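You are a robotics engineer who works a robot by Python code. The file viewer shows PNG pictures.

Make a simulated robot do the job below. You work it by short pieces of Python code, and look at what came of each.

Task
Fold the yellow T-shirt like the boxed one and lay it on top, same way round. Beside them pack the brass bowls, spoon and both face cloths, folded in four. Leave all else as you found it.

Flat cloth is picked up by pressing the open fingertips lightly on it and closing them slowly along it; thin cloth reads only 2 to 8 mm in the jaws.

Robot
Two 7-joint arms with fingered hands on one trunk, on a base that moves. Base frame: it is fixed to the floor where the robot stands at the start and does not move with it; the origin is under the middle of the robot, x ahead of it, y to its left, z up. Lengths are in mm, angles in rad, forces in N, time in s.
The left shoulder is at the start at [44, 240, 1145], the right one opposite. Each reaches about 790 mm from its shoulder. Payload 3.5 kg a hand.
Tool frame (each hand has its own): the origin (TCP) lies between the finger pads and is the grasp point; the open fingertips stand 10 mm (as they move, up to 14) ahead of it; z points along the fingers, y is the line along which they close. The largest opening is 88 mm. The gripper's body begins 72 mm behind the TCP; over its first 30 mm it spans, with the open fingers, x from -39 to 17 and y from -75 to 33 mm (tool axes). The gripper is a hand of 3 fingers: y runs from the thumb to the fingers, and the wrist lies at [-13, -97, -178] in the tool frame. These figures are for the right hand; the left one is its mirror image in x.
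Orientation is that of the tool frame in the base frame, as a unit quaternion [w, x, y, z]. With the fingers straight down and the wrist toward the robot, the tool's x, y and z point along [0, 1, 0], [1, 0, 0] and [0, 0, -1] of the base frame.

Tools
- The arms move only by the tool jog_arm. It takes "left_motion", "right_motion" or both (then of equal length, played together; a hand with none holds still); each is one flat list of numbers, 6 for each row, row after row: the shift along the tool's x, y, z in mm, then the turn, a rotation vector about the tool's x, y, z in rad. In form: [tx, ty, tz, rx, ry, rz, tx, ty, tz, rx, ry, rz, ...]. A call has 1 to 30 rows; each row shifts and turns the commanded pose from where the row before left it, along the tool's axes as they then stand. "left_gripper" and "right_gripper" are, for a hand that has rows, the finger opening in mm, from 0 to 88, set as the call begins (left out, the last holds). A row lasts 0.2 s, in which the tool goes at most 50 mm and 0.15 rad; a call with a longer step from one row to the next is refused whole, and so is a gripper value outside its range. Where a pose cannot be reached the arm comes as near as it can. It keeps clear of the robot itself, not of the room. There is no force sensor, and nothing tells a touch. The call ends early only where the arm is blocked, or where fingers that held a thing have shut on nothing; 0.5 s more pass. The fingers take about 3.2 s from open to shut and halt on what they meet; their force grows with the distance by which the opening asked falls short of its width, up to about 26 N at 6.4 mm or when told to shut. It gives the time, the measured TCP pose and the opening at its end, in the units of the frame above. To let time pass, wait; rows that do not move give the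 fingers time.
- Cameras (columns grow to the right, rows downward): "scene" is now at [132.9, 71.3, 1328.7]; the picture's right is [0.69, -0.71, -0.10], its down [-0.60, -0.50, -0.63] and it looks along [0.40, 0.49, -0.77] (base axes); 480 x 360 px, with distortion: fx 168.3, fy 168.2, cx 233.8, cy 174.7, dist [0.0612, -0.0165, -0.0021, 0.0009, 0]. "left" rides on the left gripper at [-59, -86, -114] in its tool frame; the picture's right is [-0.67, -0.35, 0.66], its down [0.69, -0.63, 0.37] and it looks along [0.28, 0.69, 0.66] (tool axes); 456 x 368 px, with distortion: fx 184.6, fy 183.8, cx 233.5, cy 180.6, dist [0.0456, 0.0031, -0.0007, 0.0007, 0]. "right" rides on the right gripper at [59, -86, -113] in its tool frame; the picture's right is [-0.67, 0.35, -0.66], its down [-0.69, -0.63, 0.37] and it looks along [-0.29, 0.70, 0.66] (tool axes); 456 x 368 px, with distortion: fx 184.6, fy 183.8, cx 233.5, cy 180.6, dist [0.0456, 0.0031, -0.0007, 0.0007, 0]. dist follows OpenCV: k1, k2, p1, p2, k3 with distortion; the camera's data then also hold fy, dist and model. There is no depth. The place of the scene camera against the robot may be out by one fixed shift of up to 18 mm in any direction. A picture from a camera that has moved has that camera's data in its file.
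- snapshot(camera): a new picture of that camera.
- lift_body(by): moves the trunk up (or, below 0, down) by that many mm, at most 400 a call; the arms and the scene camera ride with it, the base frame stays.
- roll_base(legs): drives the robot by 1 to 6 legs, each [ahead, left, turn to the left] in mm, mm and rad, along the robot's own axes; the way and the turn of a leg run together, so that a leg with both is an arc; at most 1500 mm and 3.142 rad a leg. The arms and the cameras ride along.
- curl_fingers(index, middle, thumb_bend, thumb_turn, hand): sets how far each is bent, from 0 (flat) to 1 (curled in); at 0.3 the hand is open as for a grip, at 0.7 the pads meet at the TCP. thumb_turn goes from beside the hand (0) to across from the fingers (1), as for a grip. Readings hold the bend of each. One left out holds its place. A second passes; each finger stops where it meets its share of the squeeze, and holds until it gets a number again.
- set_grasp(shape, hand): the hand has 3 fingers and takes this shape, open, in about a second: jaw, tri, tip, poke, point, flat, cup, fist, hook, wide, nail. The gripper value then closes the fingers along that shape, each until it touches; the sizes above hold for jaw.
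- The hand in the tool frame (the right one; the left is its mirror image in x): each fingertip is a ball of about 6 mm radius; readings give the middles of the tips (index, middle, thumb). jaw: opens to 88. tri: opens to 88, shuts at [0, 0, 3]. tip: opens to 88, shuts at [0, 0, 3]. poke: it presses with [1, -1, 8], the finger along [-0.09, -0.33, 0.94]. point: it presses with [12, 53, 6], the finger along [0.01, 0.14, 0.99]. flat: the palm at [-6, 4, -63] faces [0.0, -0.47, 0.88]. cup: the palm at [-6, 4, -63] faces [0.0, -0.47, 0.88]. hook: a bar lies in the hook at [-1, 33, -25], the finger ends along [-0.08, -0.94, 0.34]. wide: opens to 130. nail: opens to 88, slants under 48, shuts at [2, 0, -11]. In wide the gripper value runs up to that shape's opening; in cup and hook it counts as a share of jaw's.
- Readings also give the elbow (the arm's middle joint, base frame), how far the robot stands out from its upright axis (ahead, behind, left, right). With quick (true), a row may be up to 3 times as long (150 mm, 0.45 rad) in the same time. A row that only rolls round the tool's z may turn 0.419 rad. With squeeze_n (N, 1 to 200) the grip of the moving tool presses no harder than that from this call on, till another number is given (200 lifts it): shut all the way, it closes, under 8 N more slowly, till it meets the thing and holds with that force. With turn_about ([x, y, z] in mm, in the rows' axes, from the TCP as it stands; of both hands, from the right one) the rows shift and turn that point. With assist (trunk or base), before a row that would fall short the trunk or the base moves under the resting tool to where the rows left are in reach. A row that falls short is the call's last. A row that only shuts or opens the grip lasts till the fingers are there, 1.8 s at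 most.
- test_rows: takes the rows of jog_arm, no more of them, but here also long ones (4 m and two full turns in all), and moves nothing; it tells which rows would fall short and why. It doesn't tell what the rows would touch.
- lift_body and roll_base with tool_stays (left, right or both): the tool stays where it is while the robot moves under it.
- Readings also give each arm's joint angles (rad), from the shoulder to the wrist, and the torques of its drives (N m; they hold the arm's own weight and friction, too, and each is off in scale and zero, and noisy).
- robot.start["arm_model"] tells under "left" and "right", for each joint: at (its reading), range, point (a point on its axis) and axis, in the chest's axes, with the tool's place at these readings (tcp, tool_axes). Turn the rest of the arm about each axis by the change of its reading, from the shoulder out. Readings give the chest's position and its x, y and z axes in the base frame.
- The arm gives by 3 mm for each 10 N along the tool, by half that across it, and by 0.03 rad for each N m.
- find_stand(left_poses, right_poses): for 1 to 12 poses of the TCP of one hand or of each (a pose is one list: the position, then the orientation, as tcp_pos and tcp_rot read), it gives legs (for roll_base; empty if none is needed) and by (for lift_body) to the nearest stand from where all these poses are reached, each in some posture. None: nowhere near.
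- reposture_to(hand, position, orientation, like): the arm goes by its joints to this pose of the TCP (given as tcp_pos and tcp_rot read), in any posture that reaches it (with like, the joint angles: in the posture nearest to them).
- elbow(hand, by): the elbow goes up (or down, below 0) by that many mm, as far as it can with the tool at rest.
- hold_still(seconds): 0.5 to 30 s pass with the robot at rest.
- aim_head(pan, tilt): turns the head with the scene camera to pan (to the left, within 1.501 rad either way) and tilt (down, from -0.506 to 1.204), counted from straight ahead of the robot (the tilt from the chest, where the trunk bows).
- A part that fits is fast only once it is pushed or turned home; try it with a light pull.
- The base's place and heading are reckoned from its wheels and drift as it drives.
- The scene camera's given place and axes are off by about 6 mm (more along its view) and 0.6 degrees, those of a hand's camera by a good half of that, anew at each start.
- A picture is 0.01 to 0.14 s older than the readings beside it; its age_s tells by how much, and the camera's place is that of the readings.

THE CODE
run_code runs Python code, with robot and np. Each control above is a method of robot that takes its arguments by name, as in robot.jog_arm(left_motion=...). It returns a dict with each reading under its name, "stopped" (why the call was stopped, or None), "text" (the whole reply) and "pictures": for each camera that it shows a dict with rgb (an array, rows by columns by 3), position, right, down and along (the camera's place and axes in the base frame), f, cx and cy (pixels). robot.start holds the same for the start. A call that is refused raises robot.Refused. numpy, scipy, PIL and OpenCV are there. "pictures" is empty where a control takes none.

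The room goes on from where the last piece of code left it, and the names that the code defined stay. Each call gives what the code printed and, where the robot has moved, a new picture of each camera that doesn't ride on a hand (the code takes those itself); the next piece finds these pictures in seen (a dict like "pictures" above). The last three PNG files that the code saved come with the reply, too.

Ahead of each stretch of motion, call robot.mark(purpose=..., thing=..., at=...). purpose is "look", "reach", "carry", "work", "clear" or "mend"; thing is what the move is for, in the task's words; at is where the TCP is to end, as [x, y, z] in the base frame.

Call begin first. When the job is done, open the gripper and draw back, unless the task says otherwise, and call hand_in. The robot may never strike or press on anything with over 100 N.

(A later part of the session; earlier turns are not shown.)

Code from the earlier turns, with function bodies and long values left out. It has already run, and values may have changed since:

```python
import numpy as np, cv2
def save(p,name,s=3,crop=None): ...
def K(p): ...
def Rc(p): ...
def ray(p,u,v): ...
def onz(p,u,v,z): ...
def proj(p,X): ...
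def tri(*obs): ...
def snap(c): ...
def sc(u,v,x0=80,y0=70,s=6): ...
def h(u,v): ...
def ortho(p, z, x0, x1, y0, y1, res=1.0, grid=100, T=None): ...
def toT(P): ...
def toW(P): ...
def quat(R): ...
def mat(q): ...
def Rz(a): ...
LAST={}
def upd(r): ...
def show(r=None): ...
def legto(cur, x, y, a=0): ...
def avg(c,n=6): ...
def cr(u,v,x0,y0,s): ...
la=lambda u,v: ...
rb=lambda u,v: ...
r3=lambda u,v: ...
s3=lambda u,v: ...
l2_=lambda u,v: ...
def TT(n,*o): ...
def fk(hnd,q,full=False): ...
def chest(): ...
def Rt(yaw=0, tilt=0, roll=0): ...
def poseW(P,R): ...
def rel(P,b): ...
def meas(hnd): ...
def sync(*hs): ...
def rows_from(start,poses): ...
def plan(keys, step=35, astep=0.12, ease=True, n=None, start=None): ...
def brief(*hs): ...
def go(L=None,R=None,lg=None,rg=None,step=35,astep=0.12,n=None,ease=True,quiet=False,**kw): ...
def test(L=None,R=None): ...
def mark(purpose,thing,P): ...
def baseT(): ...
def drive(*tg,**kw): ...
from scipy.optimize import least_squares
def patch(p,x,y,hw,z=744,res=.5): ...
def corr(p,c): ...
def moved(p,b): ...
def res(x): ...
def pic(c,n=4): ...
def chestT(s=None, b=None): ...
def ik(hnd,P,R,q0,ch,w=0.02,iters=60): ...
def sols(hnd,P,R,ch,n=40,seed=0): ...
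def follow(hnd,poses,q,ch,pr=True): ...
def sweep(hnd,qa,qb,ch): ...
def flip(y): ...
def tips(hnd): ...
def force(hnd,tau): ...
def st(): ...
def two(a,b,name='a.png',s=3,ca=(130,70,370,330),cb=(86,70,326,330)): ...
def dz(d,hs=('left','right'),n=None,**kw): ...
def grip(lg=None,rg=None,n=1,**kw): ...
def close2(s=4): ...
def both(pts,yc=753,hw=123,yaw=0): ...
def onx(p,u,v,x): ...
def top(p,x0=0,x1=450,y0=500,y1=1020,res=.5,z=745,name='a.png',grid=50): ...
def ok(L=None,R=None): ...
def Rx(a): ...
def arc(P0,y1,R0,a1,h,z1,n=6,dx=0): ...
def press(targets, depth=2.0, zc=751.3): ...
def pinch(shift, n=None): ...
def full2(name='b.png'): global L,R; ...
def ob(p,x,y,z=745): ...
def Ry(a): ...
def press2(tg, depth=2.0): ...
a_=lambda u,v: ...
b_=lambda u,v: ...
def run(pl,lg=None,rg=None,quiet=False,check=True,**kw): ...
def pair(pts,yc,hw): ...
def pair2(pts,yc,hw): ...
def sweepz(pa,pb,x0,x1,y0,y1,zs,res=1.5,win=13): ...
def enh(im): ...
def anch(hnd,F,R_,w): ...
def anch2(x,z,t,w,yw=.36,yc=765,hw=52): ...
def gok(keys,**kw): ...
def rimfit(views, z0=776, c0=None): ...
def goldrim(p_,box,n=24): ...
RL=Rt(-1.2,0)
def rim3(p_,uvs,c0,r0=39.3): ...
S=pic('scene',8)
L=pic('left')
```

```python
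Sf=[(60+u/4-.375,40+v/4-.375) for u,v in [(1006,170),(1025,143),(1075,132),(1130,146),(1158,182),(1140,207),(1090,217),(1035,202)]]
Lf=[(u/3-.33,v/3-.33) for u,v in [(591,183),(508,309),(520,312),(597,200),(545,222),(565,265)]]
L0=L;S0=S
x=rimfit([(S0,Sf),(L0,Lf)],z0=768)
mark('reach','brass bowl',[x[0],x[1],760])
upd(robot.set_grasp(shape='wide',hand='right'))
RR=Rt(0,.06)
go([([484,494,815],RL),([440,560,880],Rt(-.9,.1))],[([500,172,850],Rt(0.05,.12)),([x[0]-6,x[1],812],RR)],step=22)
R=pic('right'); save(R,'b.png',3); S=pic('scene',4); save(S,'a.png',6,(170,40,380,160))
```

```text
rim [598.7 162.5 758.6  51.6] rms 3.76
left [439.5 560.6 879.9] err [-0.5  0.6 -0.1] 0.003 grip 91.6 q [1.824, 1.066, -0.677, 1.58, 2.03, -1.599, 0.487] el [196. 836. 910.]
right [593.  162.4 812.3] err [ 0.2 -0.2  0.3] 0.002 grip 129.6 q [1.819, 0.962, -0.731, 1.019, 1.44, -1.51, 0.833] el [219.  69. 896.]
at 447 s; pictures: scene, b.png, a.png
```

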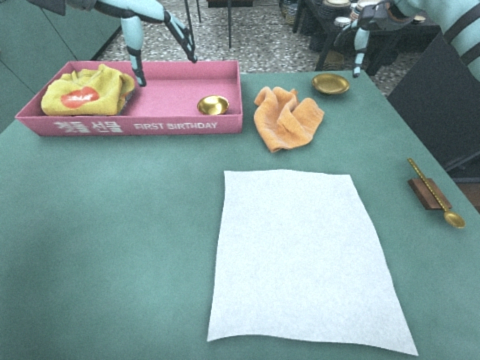

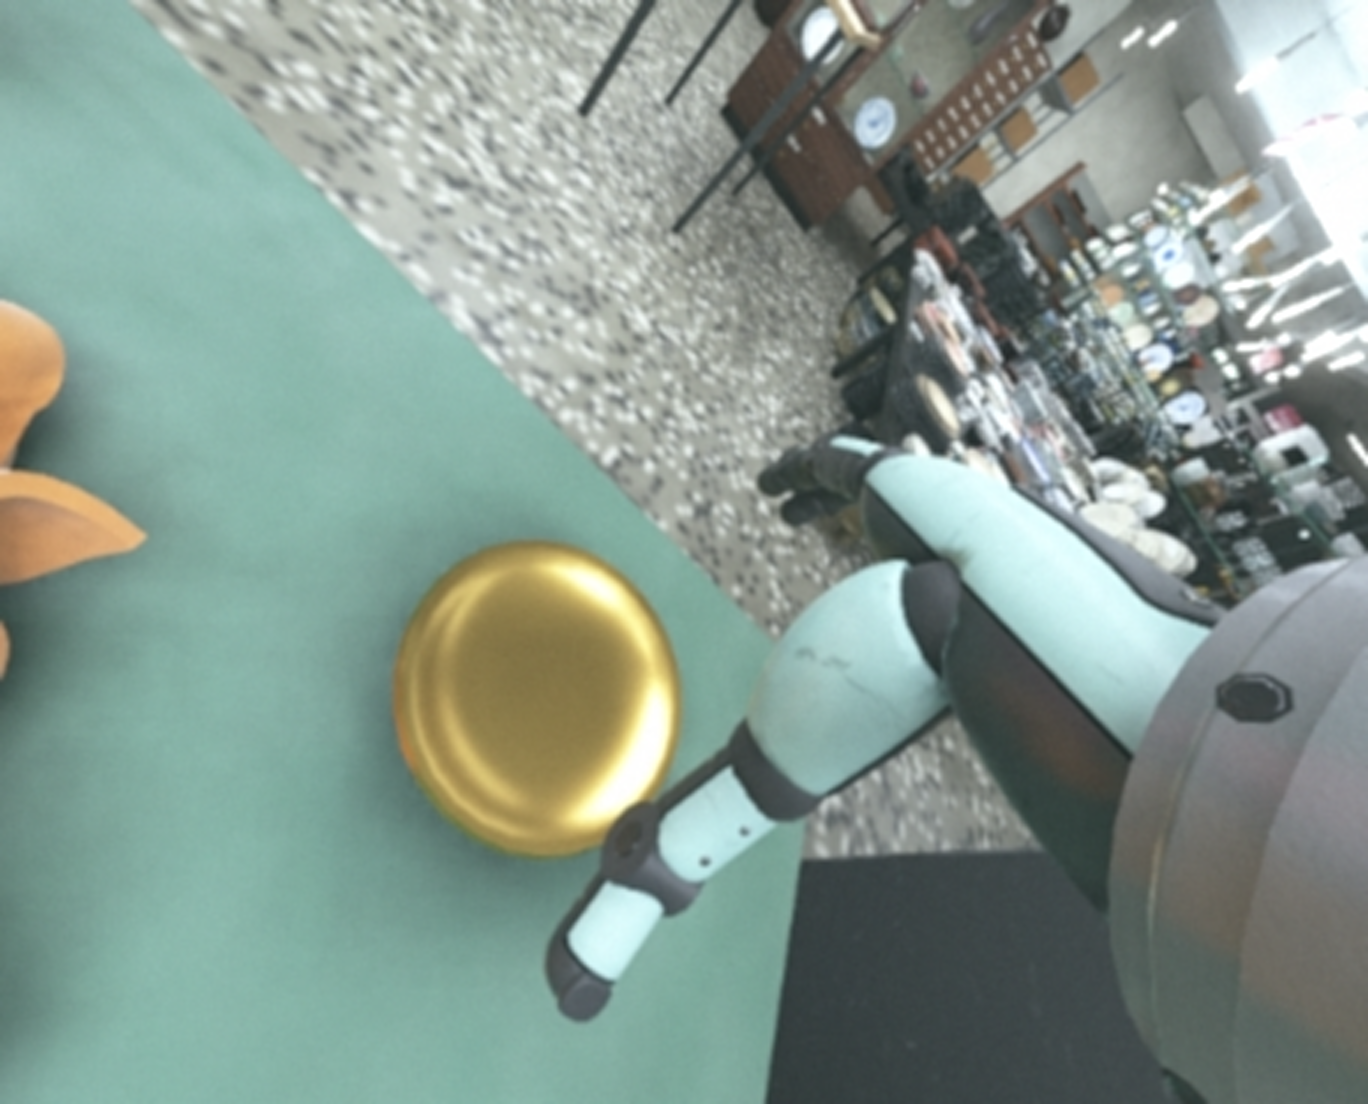

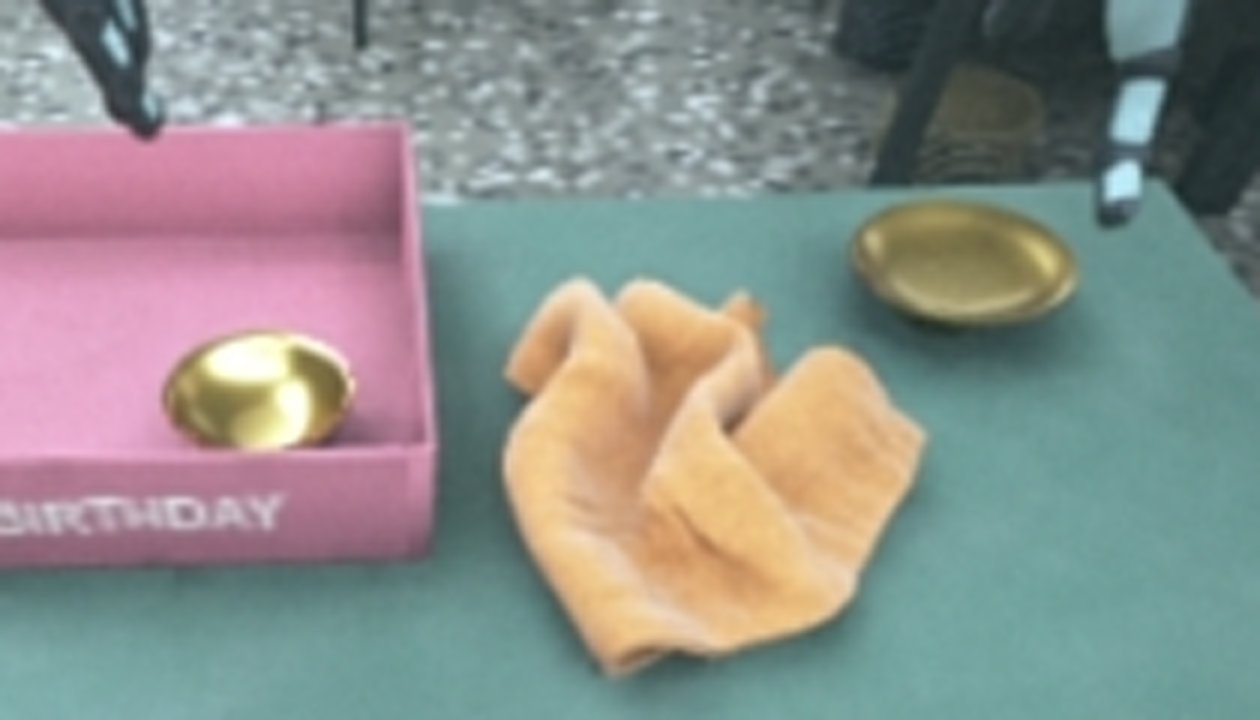

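```python
Rf=[(u/3-.33,v/3-.33) for u,v in [(393,705),(410,630),(455,570),(535,539),(610,565),(665,635),(681,710),(660,785),(545,856),(470,835),(415,775)]]
R0=R
x=rimfit([(S0,Sf),(R0,Rf)],z0=765)
x=rimfit([(S0,Sf),(R0,Rf),(L0,Lf)],z0=765)
for z in (758,764,770,776):
    P=np.array([toT(onz(R0,u,v,z)) for u,v in Rf]); r=least_squares(lambda c:np.hypot(P[:,0]-c[0],P[:,1]-c[1])-c[2],[590,160,48]); 
    Q=np.array([toT(onz(S0,u,v,z)) for u,v in Sf]); r2=least_squares(lambda c:np.hypot(Q[:,0]-c[0],Q[:,1]-c[1])-c[2],[590,160,48]); print(z,r.x.round(1),r.fun.std().round(2),r2.x.round(1),r2.fun.std().round(2))
```

```text
rim [590.4 168.7 765.4  49.9] rms 1.42
rim [594.7 166.3 760.2  51. ] rms 3.27
758 [594.1 165.9  51.4] 0.52 [603.7 161.9  52.4] 1.49
764 [590.6 167.9  49.5] 0.5 [593.4 167.8  51.3] 1.45
770 [587.2 169.9  47.6] 0.48 [583.  173.6  50.2] 1.42
776 [583.7 171.9  45.8] 0.46 [572.6 179.4  49.1] 1.39
at 447 s; pictures: none, as the robot has not moved
```

```python
RR=Rt(0,0)
go(None,[([590,168,785],RR),([591,168,757.5],RR)],rg=116,step=14,quiet=True); print(tips('right').round(1))
grip(None,80,squeeze_n=10); print(LAST['right_grip_width'],tips('right').round(1))
mark('carry','brass bowl',[592,495,761])
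go(None,[([589,168,790],RR)],step=8)
R=pic('right'); save(R,'b.png',3); S=pic('scene',4); save(S,'a.png',8,(280,30,400,120))
```

```text
[[654.7 173.3 764.8]
 [655.3 159.  763. ]
 [527.9 167.7 763.7]]
88.0 [[643.2 172.7 758.4]
 [637.6 159.3 756.3]
 [537.9 167.  758.9]]
TROUBLE stopped in row 5 (right hand): the held thing left the tool; the commanded pose is now the measured one 6.637253570943046 ["right joints allow a turn about the tool's z of: [1.047, -0.698]", 'stopped in row 5 (right hand): the held thing left the tool; the commanded pose is now the measured one']
right [590.3 167.8 783.5] err [ 1.3 -0.2 -6.5] 0.003 grip 80.0 q [1.794, 0.925, -0.733, 0.983, 1.445, -1.525, 0.829] el [223.  77. 885.]
Traceback (most recent call last):
  File "code152", line 5, in <module>
    go(None,[([589,168,790],RR)],step=8)
    ~~^^^^^^^^^^^^^^^^^^^^^^^^^^^^^^^^^^
  File "code13", line 53, in go
    return run(plan(keys,step,astep,ease,n),lg,rg,quiet,**kw)
  File "code57", line 7, in run
    return _run(pl,lg,rg,quiet,**kw)
  File "code31", line 14, in run
    print('TROUBLE',r['stopped'],big,[l for l in r['text'].split('\n') if not l.startswith(('left_','right_','chest','head','trunk','robot','stands','clock'))]); brief(*pl.keys()); sync(*pl.keys()); raise RuntimeError('move fell short')
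                                                                                                                                                                                                       ^^^^^^^^^^^^^^^^^^^^^^^^^^^^^^^^^^^^^
RuntimeError: move fell short
at 451 s; pictures: scene
```

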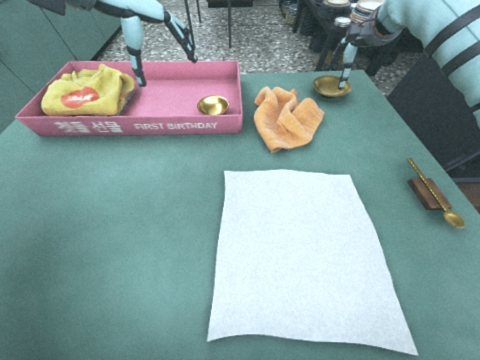

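```python
R=pic('right'); save(R,'b.png',3); S=pic('scene',6); save(S,'a.png',10,(280,30,400,120)); print(tips('right').round(1),LAST['right_bend'])
```

```text
[[635.3 172.4 779.4]
 [636.  158.3 780.8]
 [545.  167.9 781.8]] [0.33, 0.34, 0.34, 0.98]
at 451 s; pictures: b.png, a.png
```

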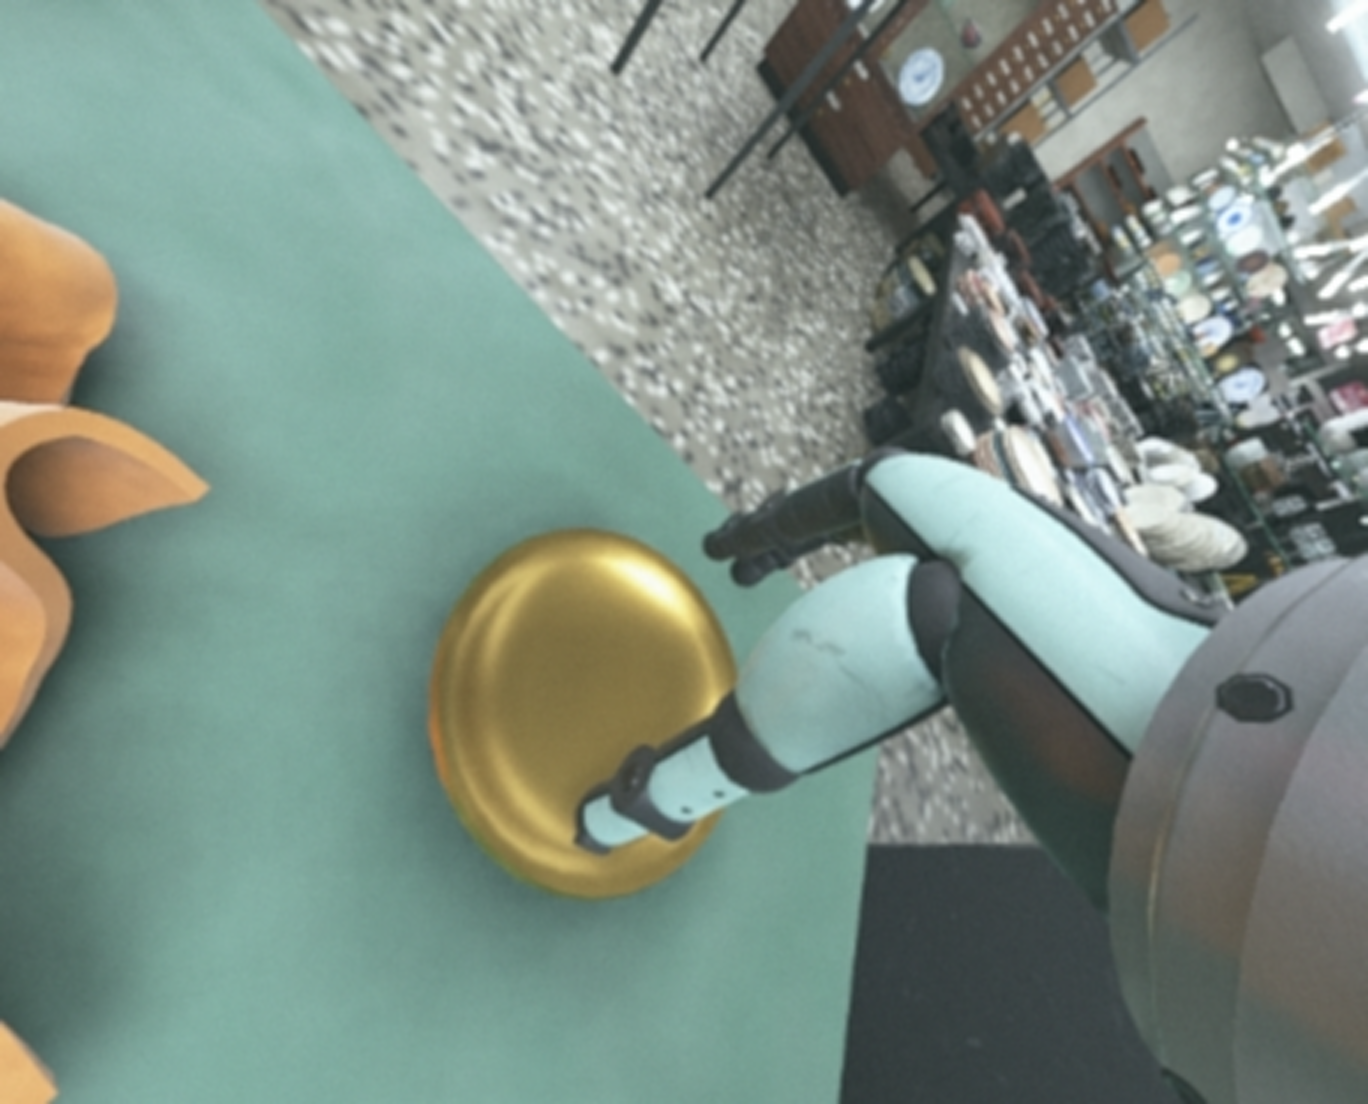

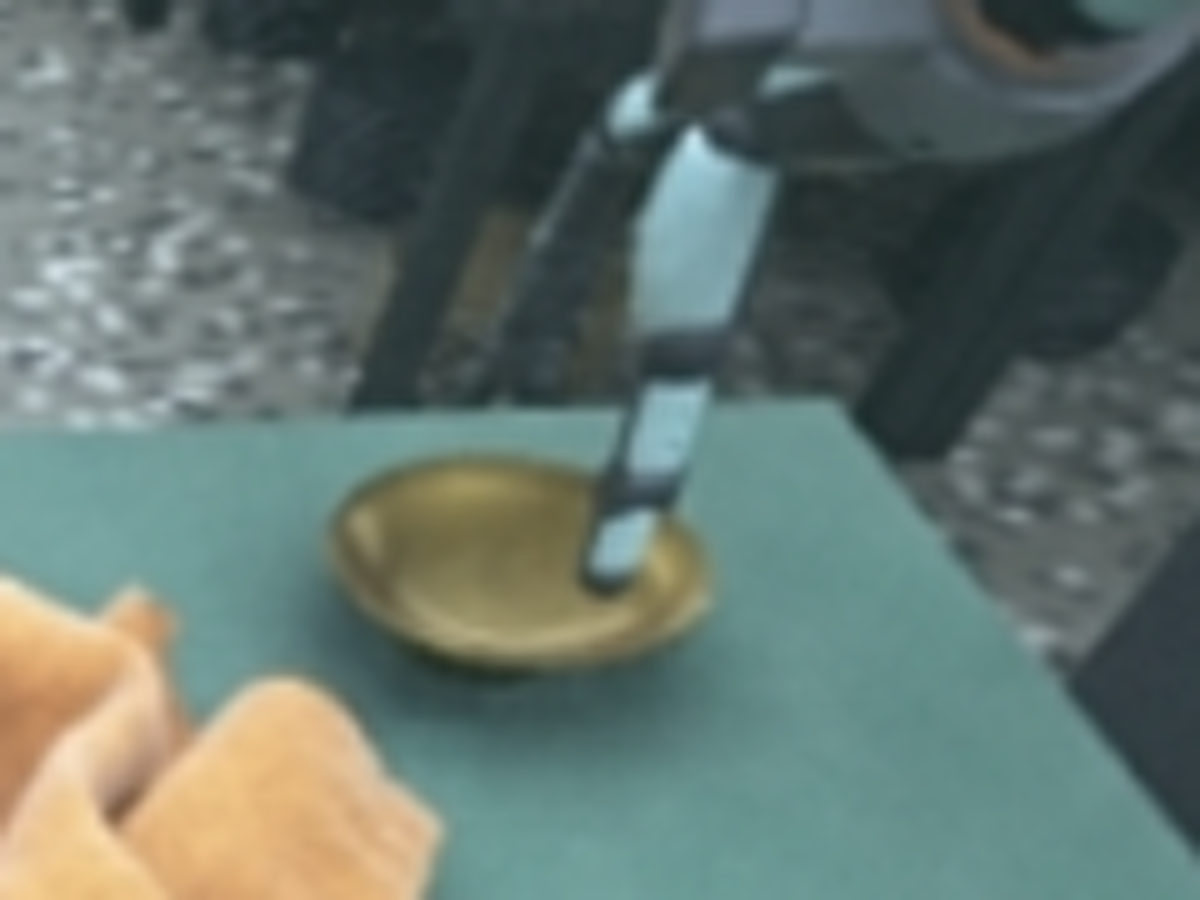

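```python
Rf=[(u/3-.33,v/3-.33) for u,v in [(429,700),(445,625),(500,555),(585,527),(660,553),(715,615),(737,675),(690,855),(595,899),(520,878),(455,800)]]
Sf=[(280+u/10-.45,30+v/10-.45) for u,v in [(326,545),(370,480),(470,452),(580,470),(690,530),(714,585),(660,645),(540,670),(430,650),(360,605)]]
x=rimfit([(S,Sf),(R,Rf)],z0=762)
for z in (752,758,764,770):
    P=np.array([toT(onz(R,u,v,z)) for u,v in Rf]); r=least_squares(lambda c:np.hypot(P[:,0]-c[0],P[:,1]-c[1])-c[2],[590,160,48]); 
    P0=np.array([toT(onz(R0,u/3-.33,v/3-.33,z)) for u,v in [(393,705),(410,630),(455,570),(535,539),(610,565),(665,635),(681,710),(660,785),(545,856),(470,835),(415,775)]]); r0=least_squares(lambda c:np.hypot(P0[:,0]-c[0],P0[:,1]-c[1])-c[2],[590,160,48])
    Q=np.array([toT(onz(S,u,v,z)) for u,v in Sf]); r2=least_squares(lambda c:np.hypot(Q[:,0]-c[0],Q[:,1]-c[1])-c[2],[590,160,48]); print(z,r.x.round(1),r.fun.std().round(2),r0.x.round(1),r2.x.round(1),r2.fun.std().round(2))
print(toT(onz(R,208/3,488/3,760)),toT(onz(R0,146/3,537/3,760)));TT('orange tip',(R,208/3,488/3),(R0,146/3,537/3),(S,280+13.5,30+58.5))
```

```text
rim [578.9 169.2 765.2  50.2] rms 1.39
752 [585.6 162.8  54.3] 0.24 [597.5 164.   53.2] [602.  157.2  53.5] 1.32
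758 [582.3 165.4  52.1] 0.23 [594.1 165.9  51.4] [591.9 163.   52.4] 1.3
764 [578.9 168.   49.9] 0.22 [590.6 167.9  49.5] [581.8 168.8  51.3] 1.27
770 [575.5 170.5  47.7] 0.21 [587.2 169.9  47.6] [571.7 174.7  50.2] 1.24
[556.4164 267.4001 760.    ] [556.1225 267.1832 760.    ]
orange tip [557.3 269.7 765.8] [4.6, 4.8, 9.3]
at 451 s; pictures: none, as the robot has not moved
```

```python
mark('mend','brass bowl',[581,167,751])
grip(None,118)
go(None,[([581,167,770],RR),([581,167,750.5],RR)],step=10,quiet=True); print(tips('right').round(1))
grip(None,72,squeeze_n=10); print(LAST['right_grip_width'],tips('right').round(1))
R=pic('right'); save(R,'b.png',3); S=pic('scene',4); save(S,'a.png',10,(280,30,400,120))
```

```text
[[645.6 171.4 757.6]
 [646.3 157.1 756.2]
 [514.5 166.7 758.3]]
96.8 [[633.  172.1 751.4]
 [628.8 157.2 749. ]
 [523.8 166.7 754.1]]
at 455 s; pictures: scene, b.png, a.png
```

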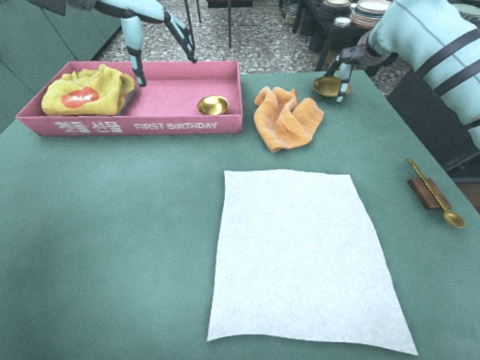

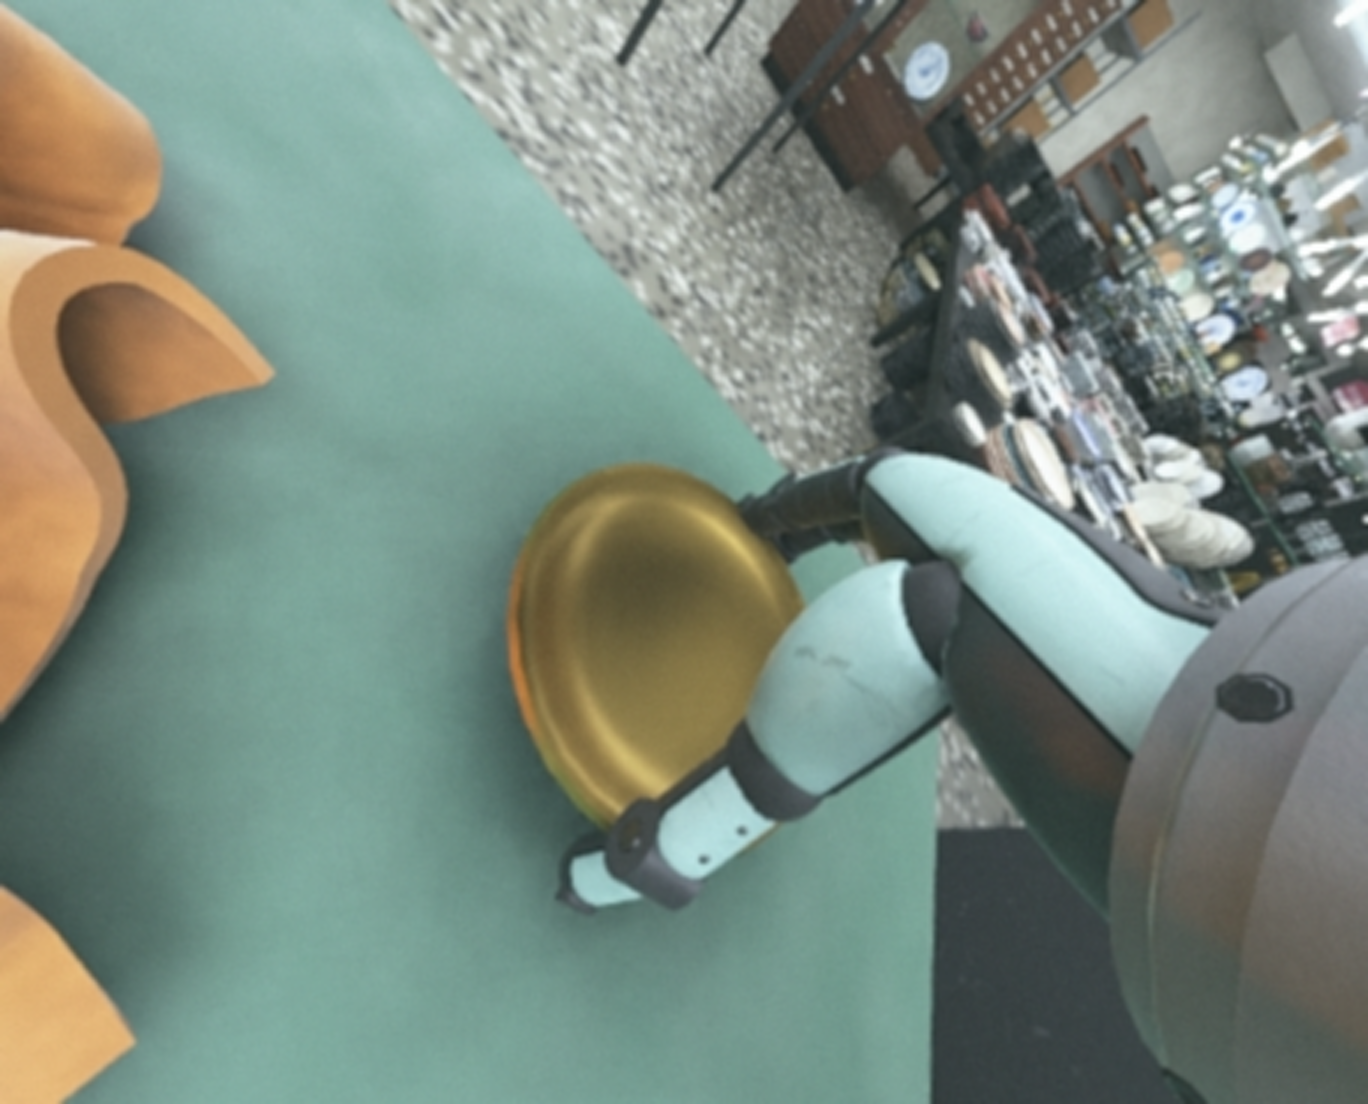

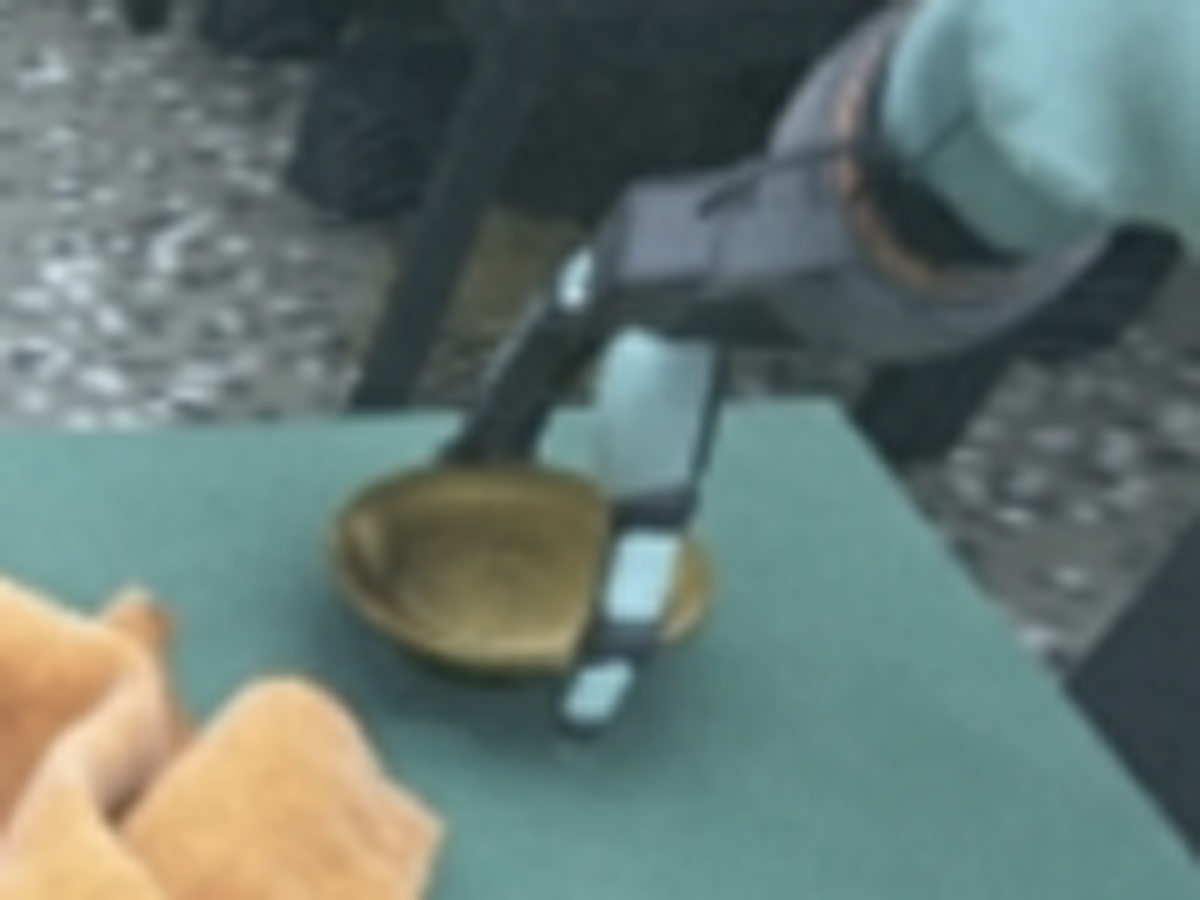

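```python
Rf2=[(u/3-.33,v/3-.33) for u,v in [(507,620),(522,545),(570,487),(640,463),(705,480),(785,565),(802,605),(605,828),(555,780),(520,705)]]
for z in (758,762,766,770):
    P=np.array([toT(onz(R,u,v,z)) for u,v in Rf2]); r=least_squares(lambda c:np.hypot(P[:,0]-c[0],P[:,1]-c[1])-c[2],[590,160,48]); print(z,r.x.round(1),r.fun.std().round(2))
TT('orange tip',(R,273/3,374/3),(R0,146/3,537/3))
print(LAST['right_bend'],LAST['right_fingertips'])
grip(None,60,n=3,squeeze_n=14); print(LAST['right_grip_width'],tips('right').round(1))
```

```text
758 [581.8 165.   52.8] 0.5
762 [578.6 167.2  50.9] 0.48
766 [575.4 169.4  49. ] 0.46
770 [572.1 171.6  47.1] 0.45
orange tip [554.3 265.7 765.2] [0.0, 0.0]
[0.29, 0.32, 0.07, 1.0] [[5.4, 52.2, 0.4], [-9.5, 48.0, 2.8], [0.1, -57.0, -2.9]]
90.2 [[632.7 172.1 753.1]
 [624.9 157.1 749.3]
 [525.7 166.7 754.3]]
at 456 s; pictures: scene
```

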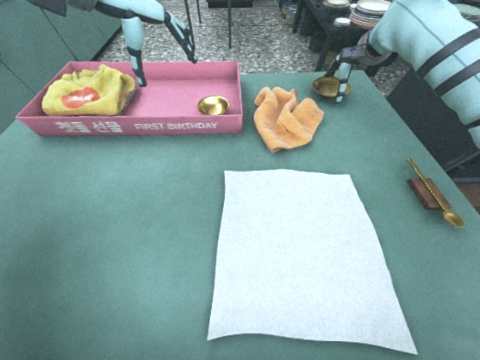

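```python
mark('carry','brass bowl',[592,495,755])
go(None,[([581,167,775],RR)],step=6)
print(LAST['right_fingertips'],LAST['right_bend'])
R=pic('right'); save(R,'b.png',3); S=pic('scene',4); save(S,'a.png',10,(280,30,400,120))
```

```text
right [580.6 167.4 775.3] err [-0.4  0.4  0.3] 0.004 grip 89.0 q [1.747, 0.956, -0.723, 1.066, 1.445, -1.532, 0.873] el [216.  65. 877.]
[[6.1, 39.1, 4.9], [-11.1, 45.4, 4.1], [0.1, -53.2, -0.2]] [0.36, 0.33, 0.38, 0.97]
at 458 s; pictures: scene, b.png, a.png
```

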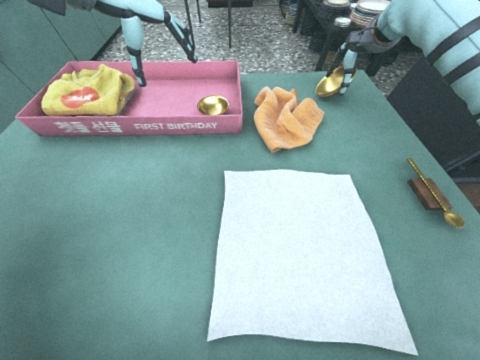

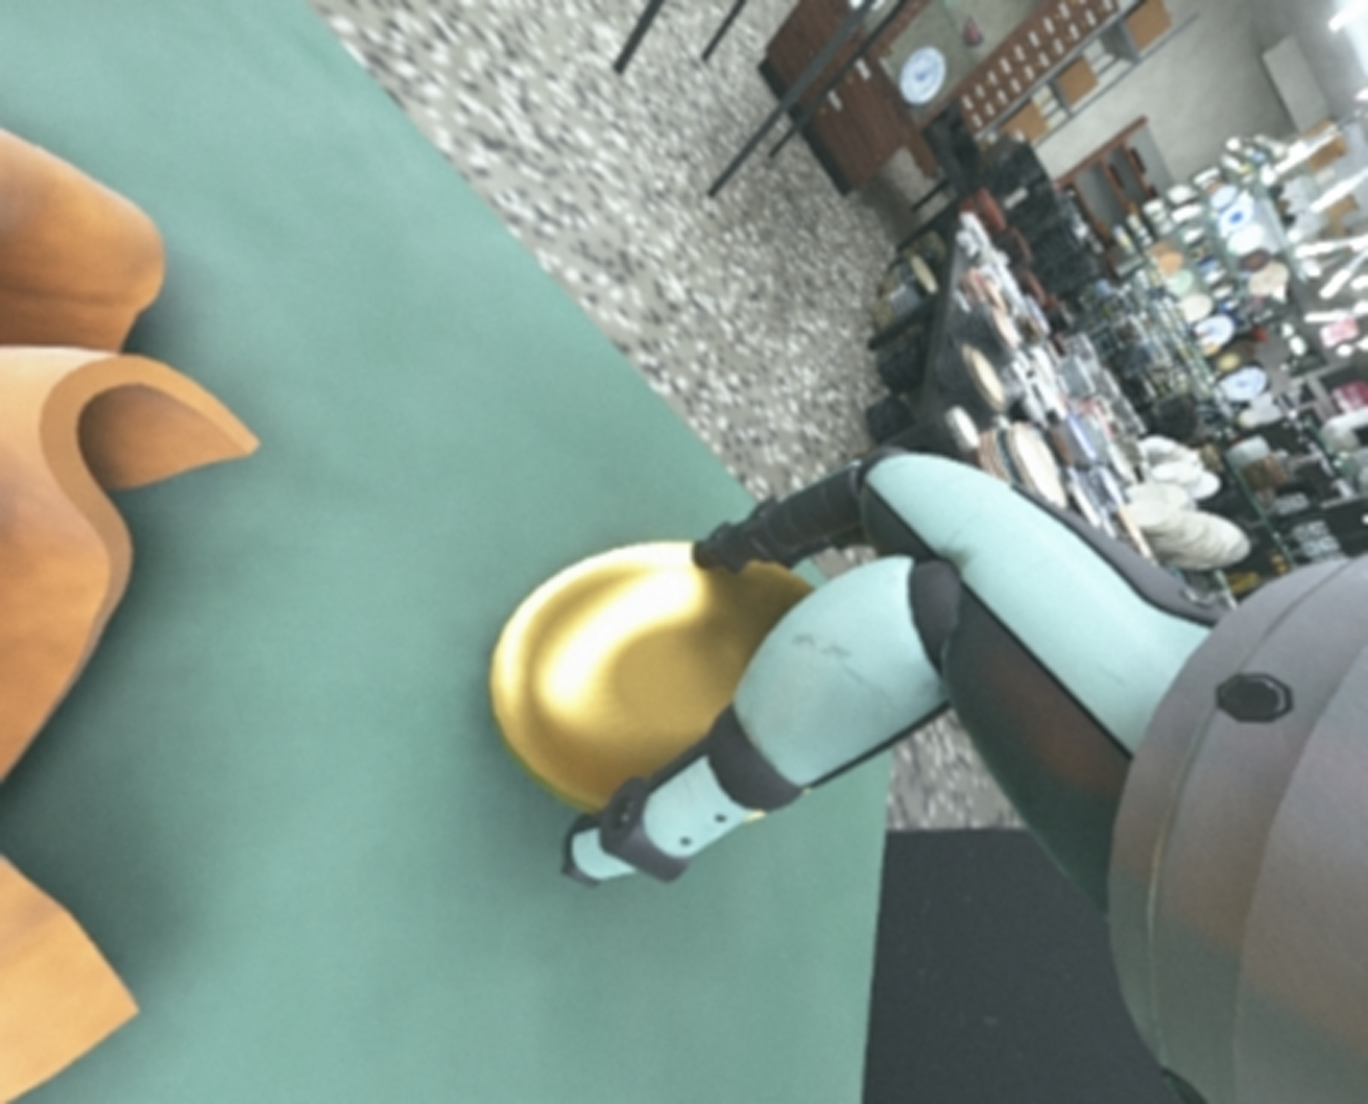

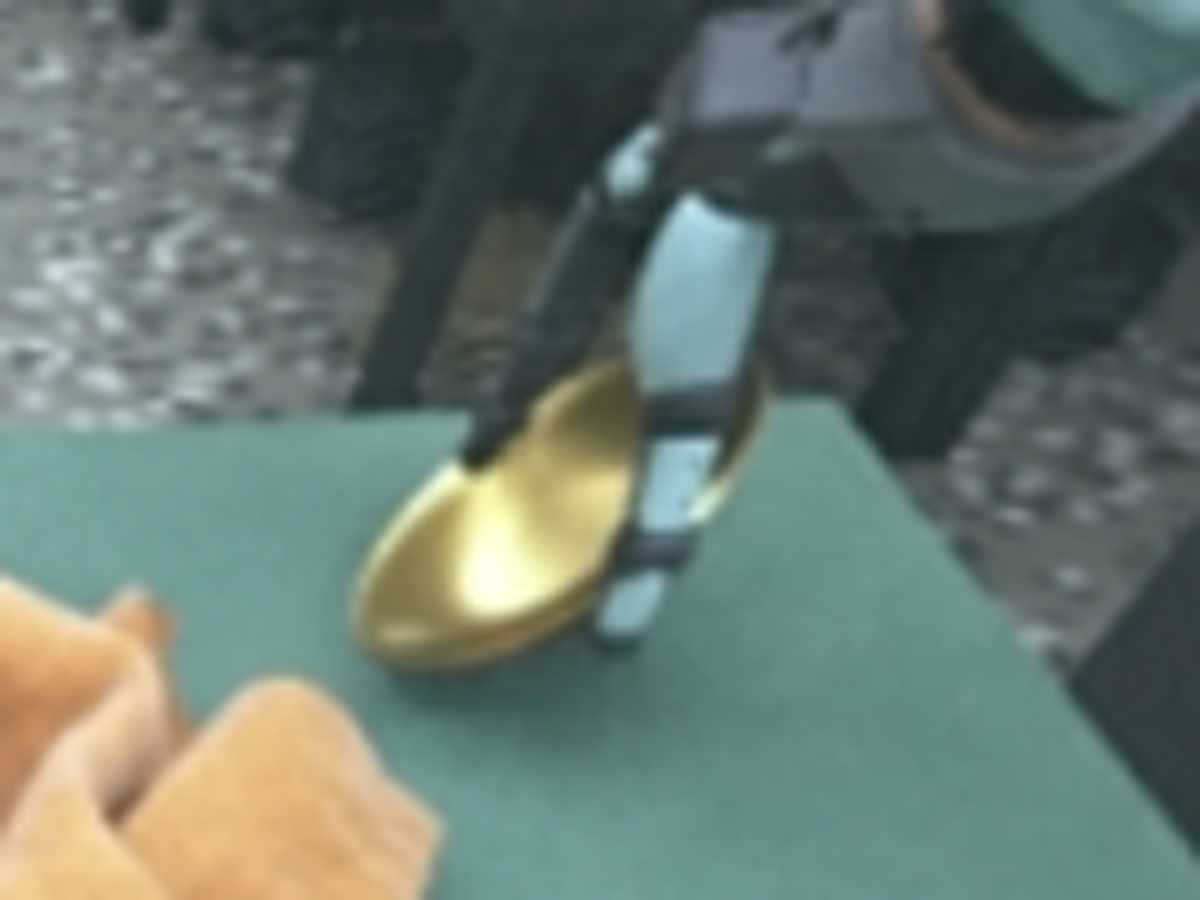

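```python
mark('mend','brass bowl',[581,167,752])
go(None,[([581,168,753],RR)],step=5,quiet=True)
S1=pic('scene',2)
grip(None,116,squeeze_n=200)
go(None,[([578,168,800],RR)],step=14,quiet=True)
R=pic('right'); save(R,'b.png',3); S=pic('scene',4); save(np.hstack([S1['rgb'][30:120,280:400],S['rgb'][30:120,280:400]]),'a.png',7)
```

```text
at 463 s; pictures: scene, b.png, a.png
```

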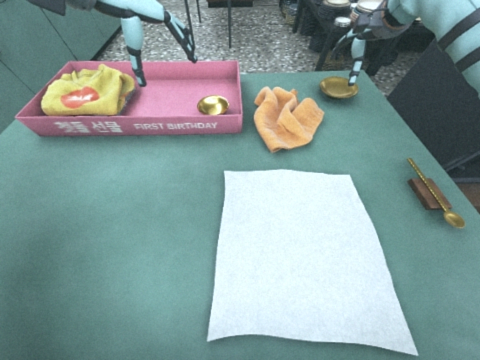

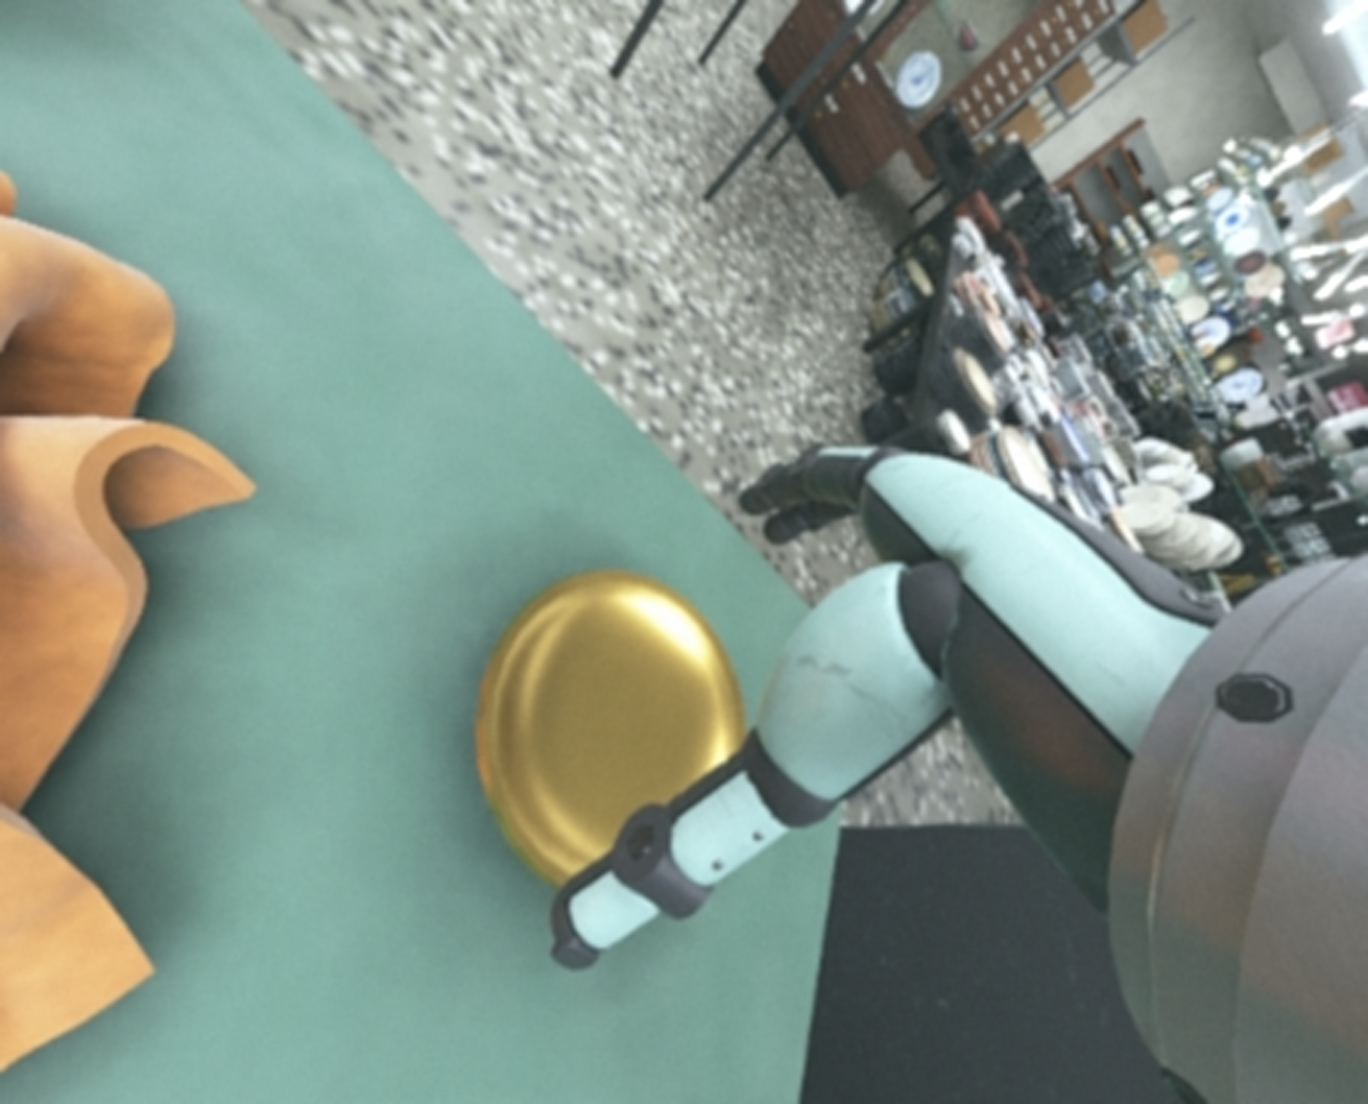

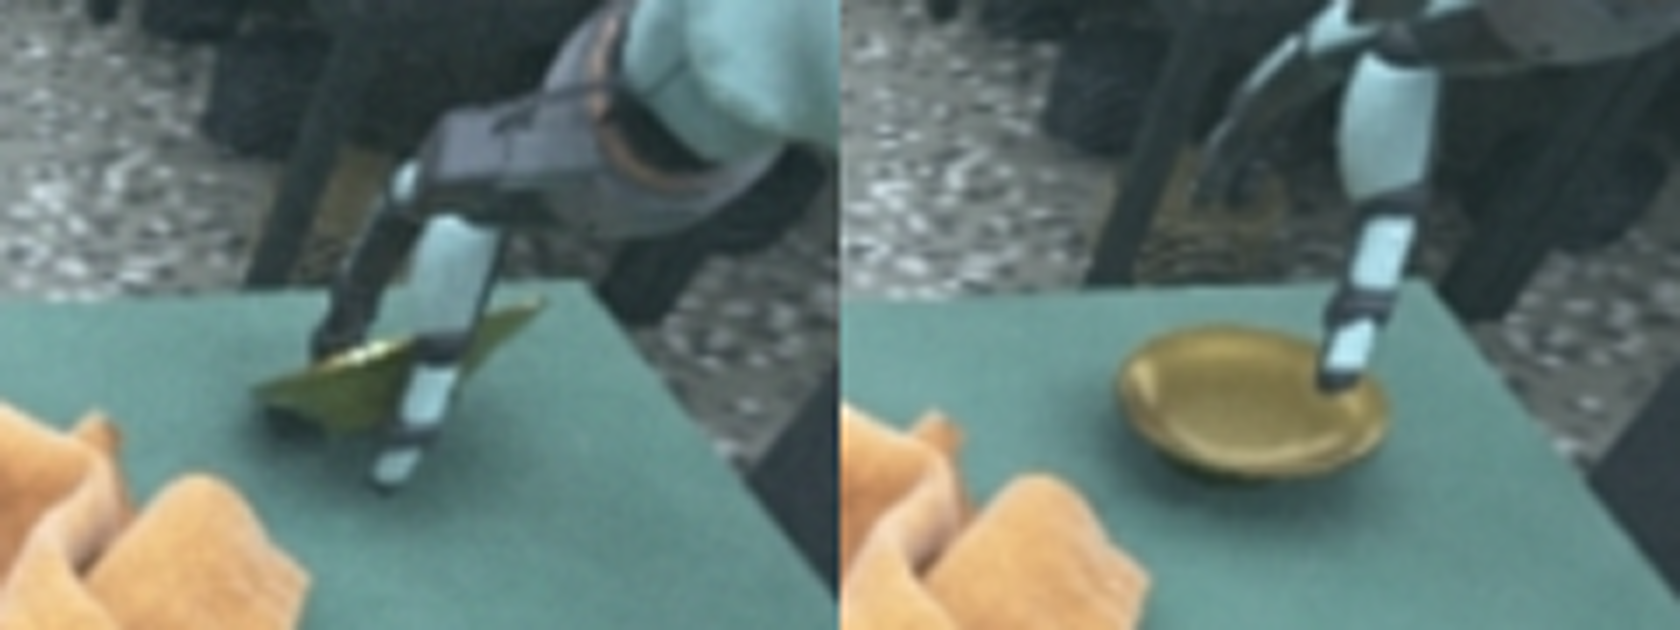

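```python
Rf=[(u/3-.33,v/3-.33) for u,v in [(475,735),(490,665),(535,605),(608,570),(675,590),(725,655),(745,730),(555,886),(505,835)]]
def circ(p_,uvs,z):
    P=np.array([toT(onz(p_,u,v,z)) for u,v in uvs]); r=least_squares(lambda c:np.hypot(P[:,0]-c[0],P[:,1]-c[1])-c[2],[P[:,0].mean(),P[:,1].mean(),48]); return r.x,r.fun.std()
for z in (761,764,767): print(z,circ(R,Rf,z))
c,_=circ(R,Rf,764)
def anchT(hnd,Tp,R_,w): return (np.array(Tp,float)-R_@np.array([0,-(w/2+6.3),2.5]),R_)
mark('reach','brass bowl',[c[0]-39,c[1],756])
upd(robot.set_grasp(shape='jaw',hand='right'))
RR=Rt(0,.58)
go(None,[anchT('right',[c[0]-80,c[1],790],Rt(0,.35),60),anchT('right',[c[0]-68,c[1],762],RR,40)],rg=40,step=14)
R1=R;Rf1=Rf
R=pic('right'); save(R,'b.png',3); S=pic('scene',4); save(S,'a.png',8,(260,30,400,140)); print(tips('right').round(1))
```

```text
761 (array([573.2149, 149.5369,  50.624 ]), np.float64(0.7617877913893514))
764 (array([571.6085, 151.0315,  49.64  ]), np.float64(0.7469802121201172))
767 (array([570.002, 152.526,  48.656]), np.float64(0.732172632850918))
right [523.3 151.8 777.6] err [-0.9  0.8 -0.9] 0.003 grip 39.2 q [1.229, 1.279, -0.56, 1.845, 0.724, -1.086, 1.34] el [119. -39. 832.]
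[[546.3 156.8 789.7]
 [546.3 142.3 789.8]
 [502.9 151.9 760.4]]
at 466 s; pictures: scene, b.png, a.png
```

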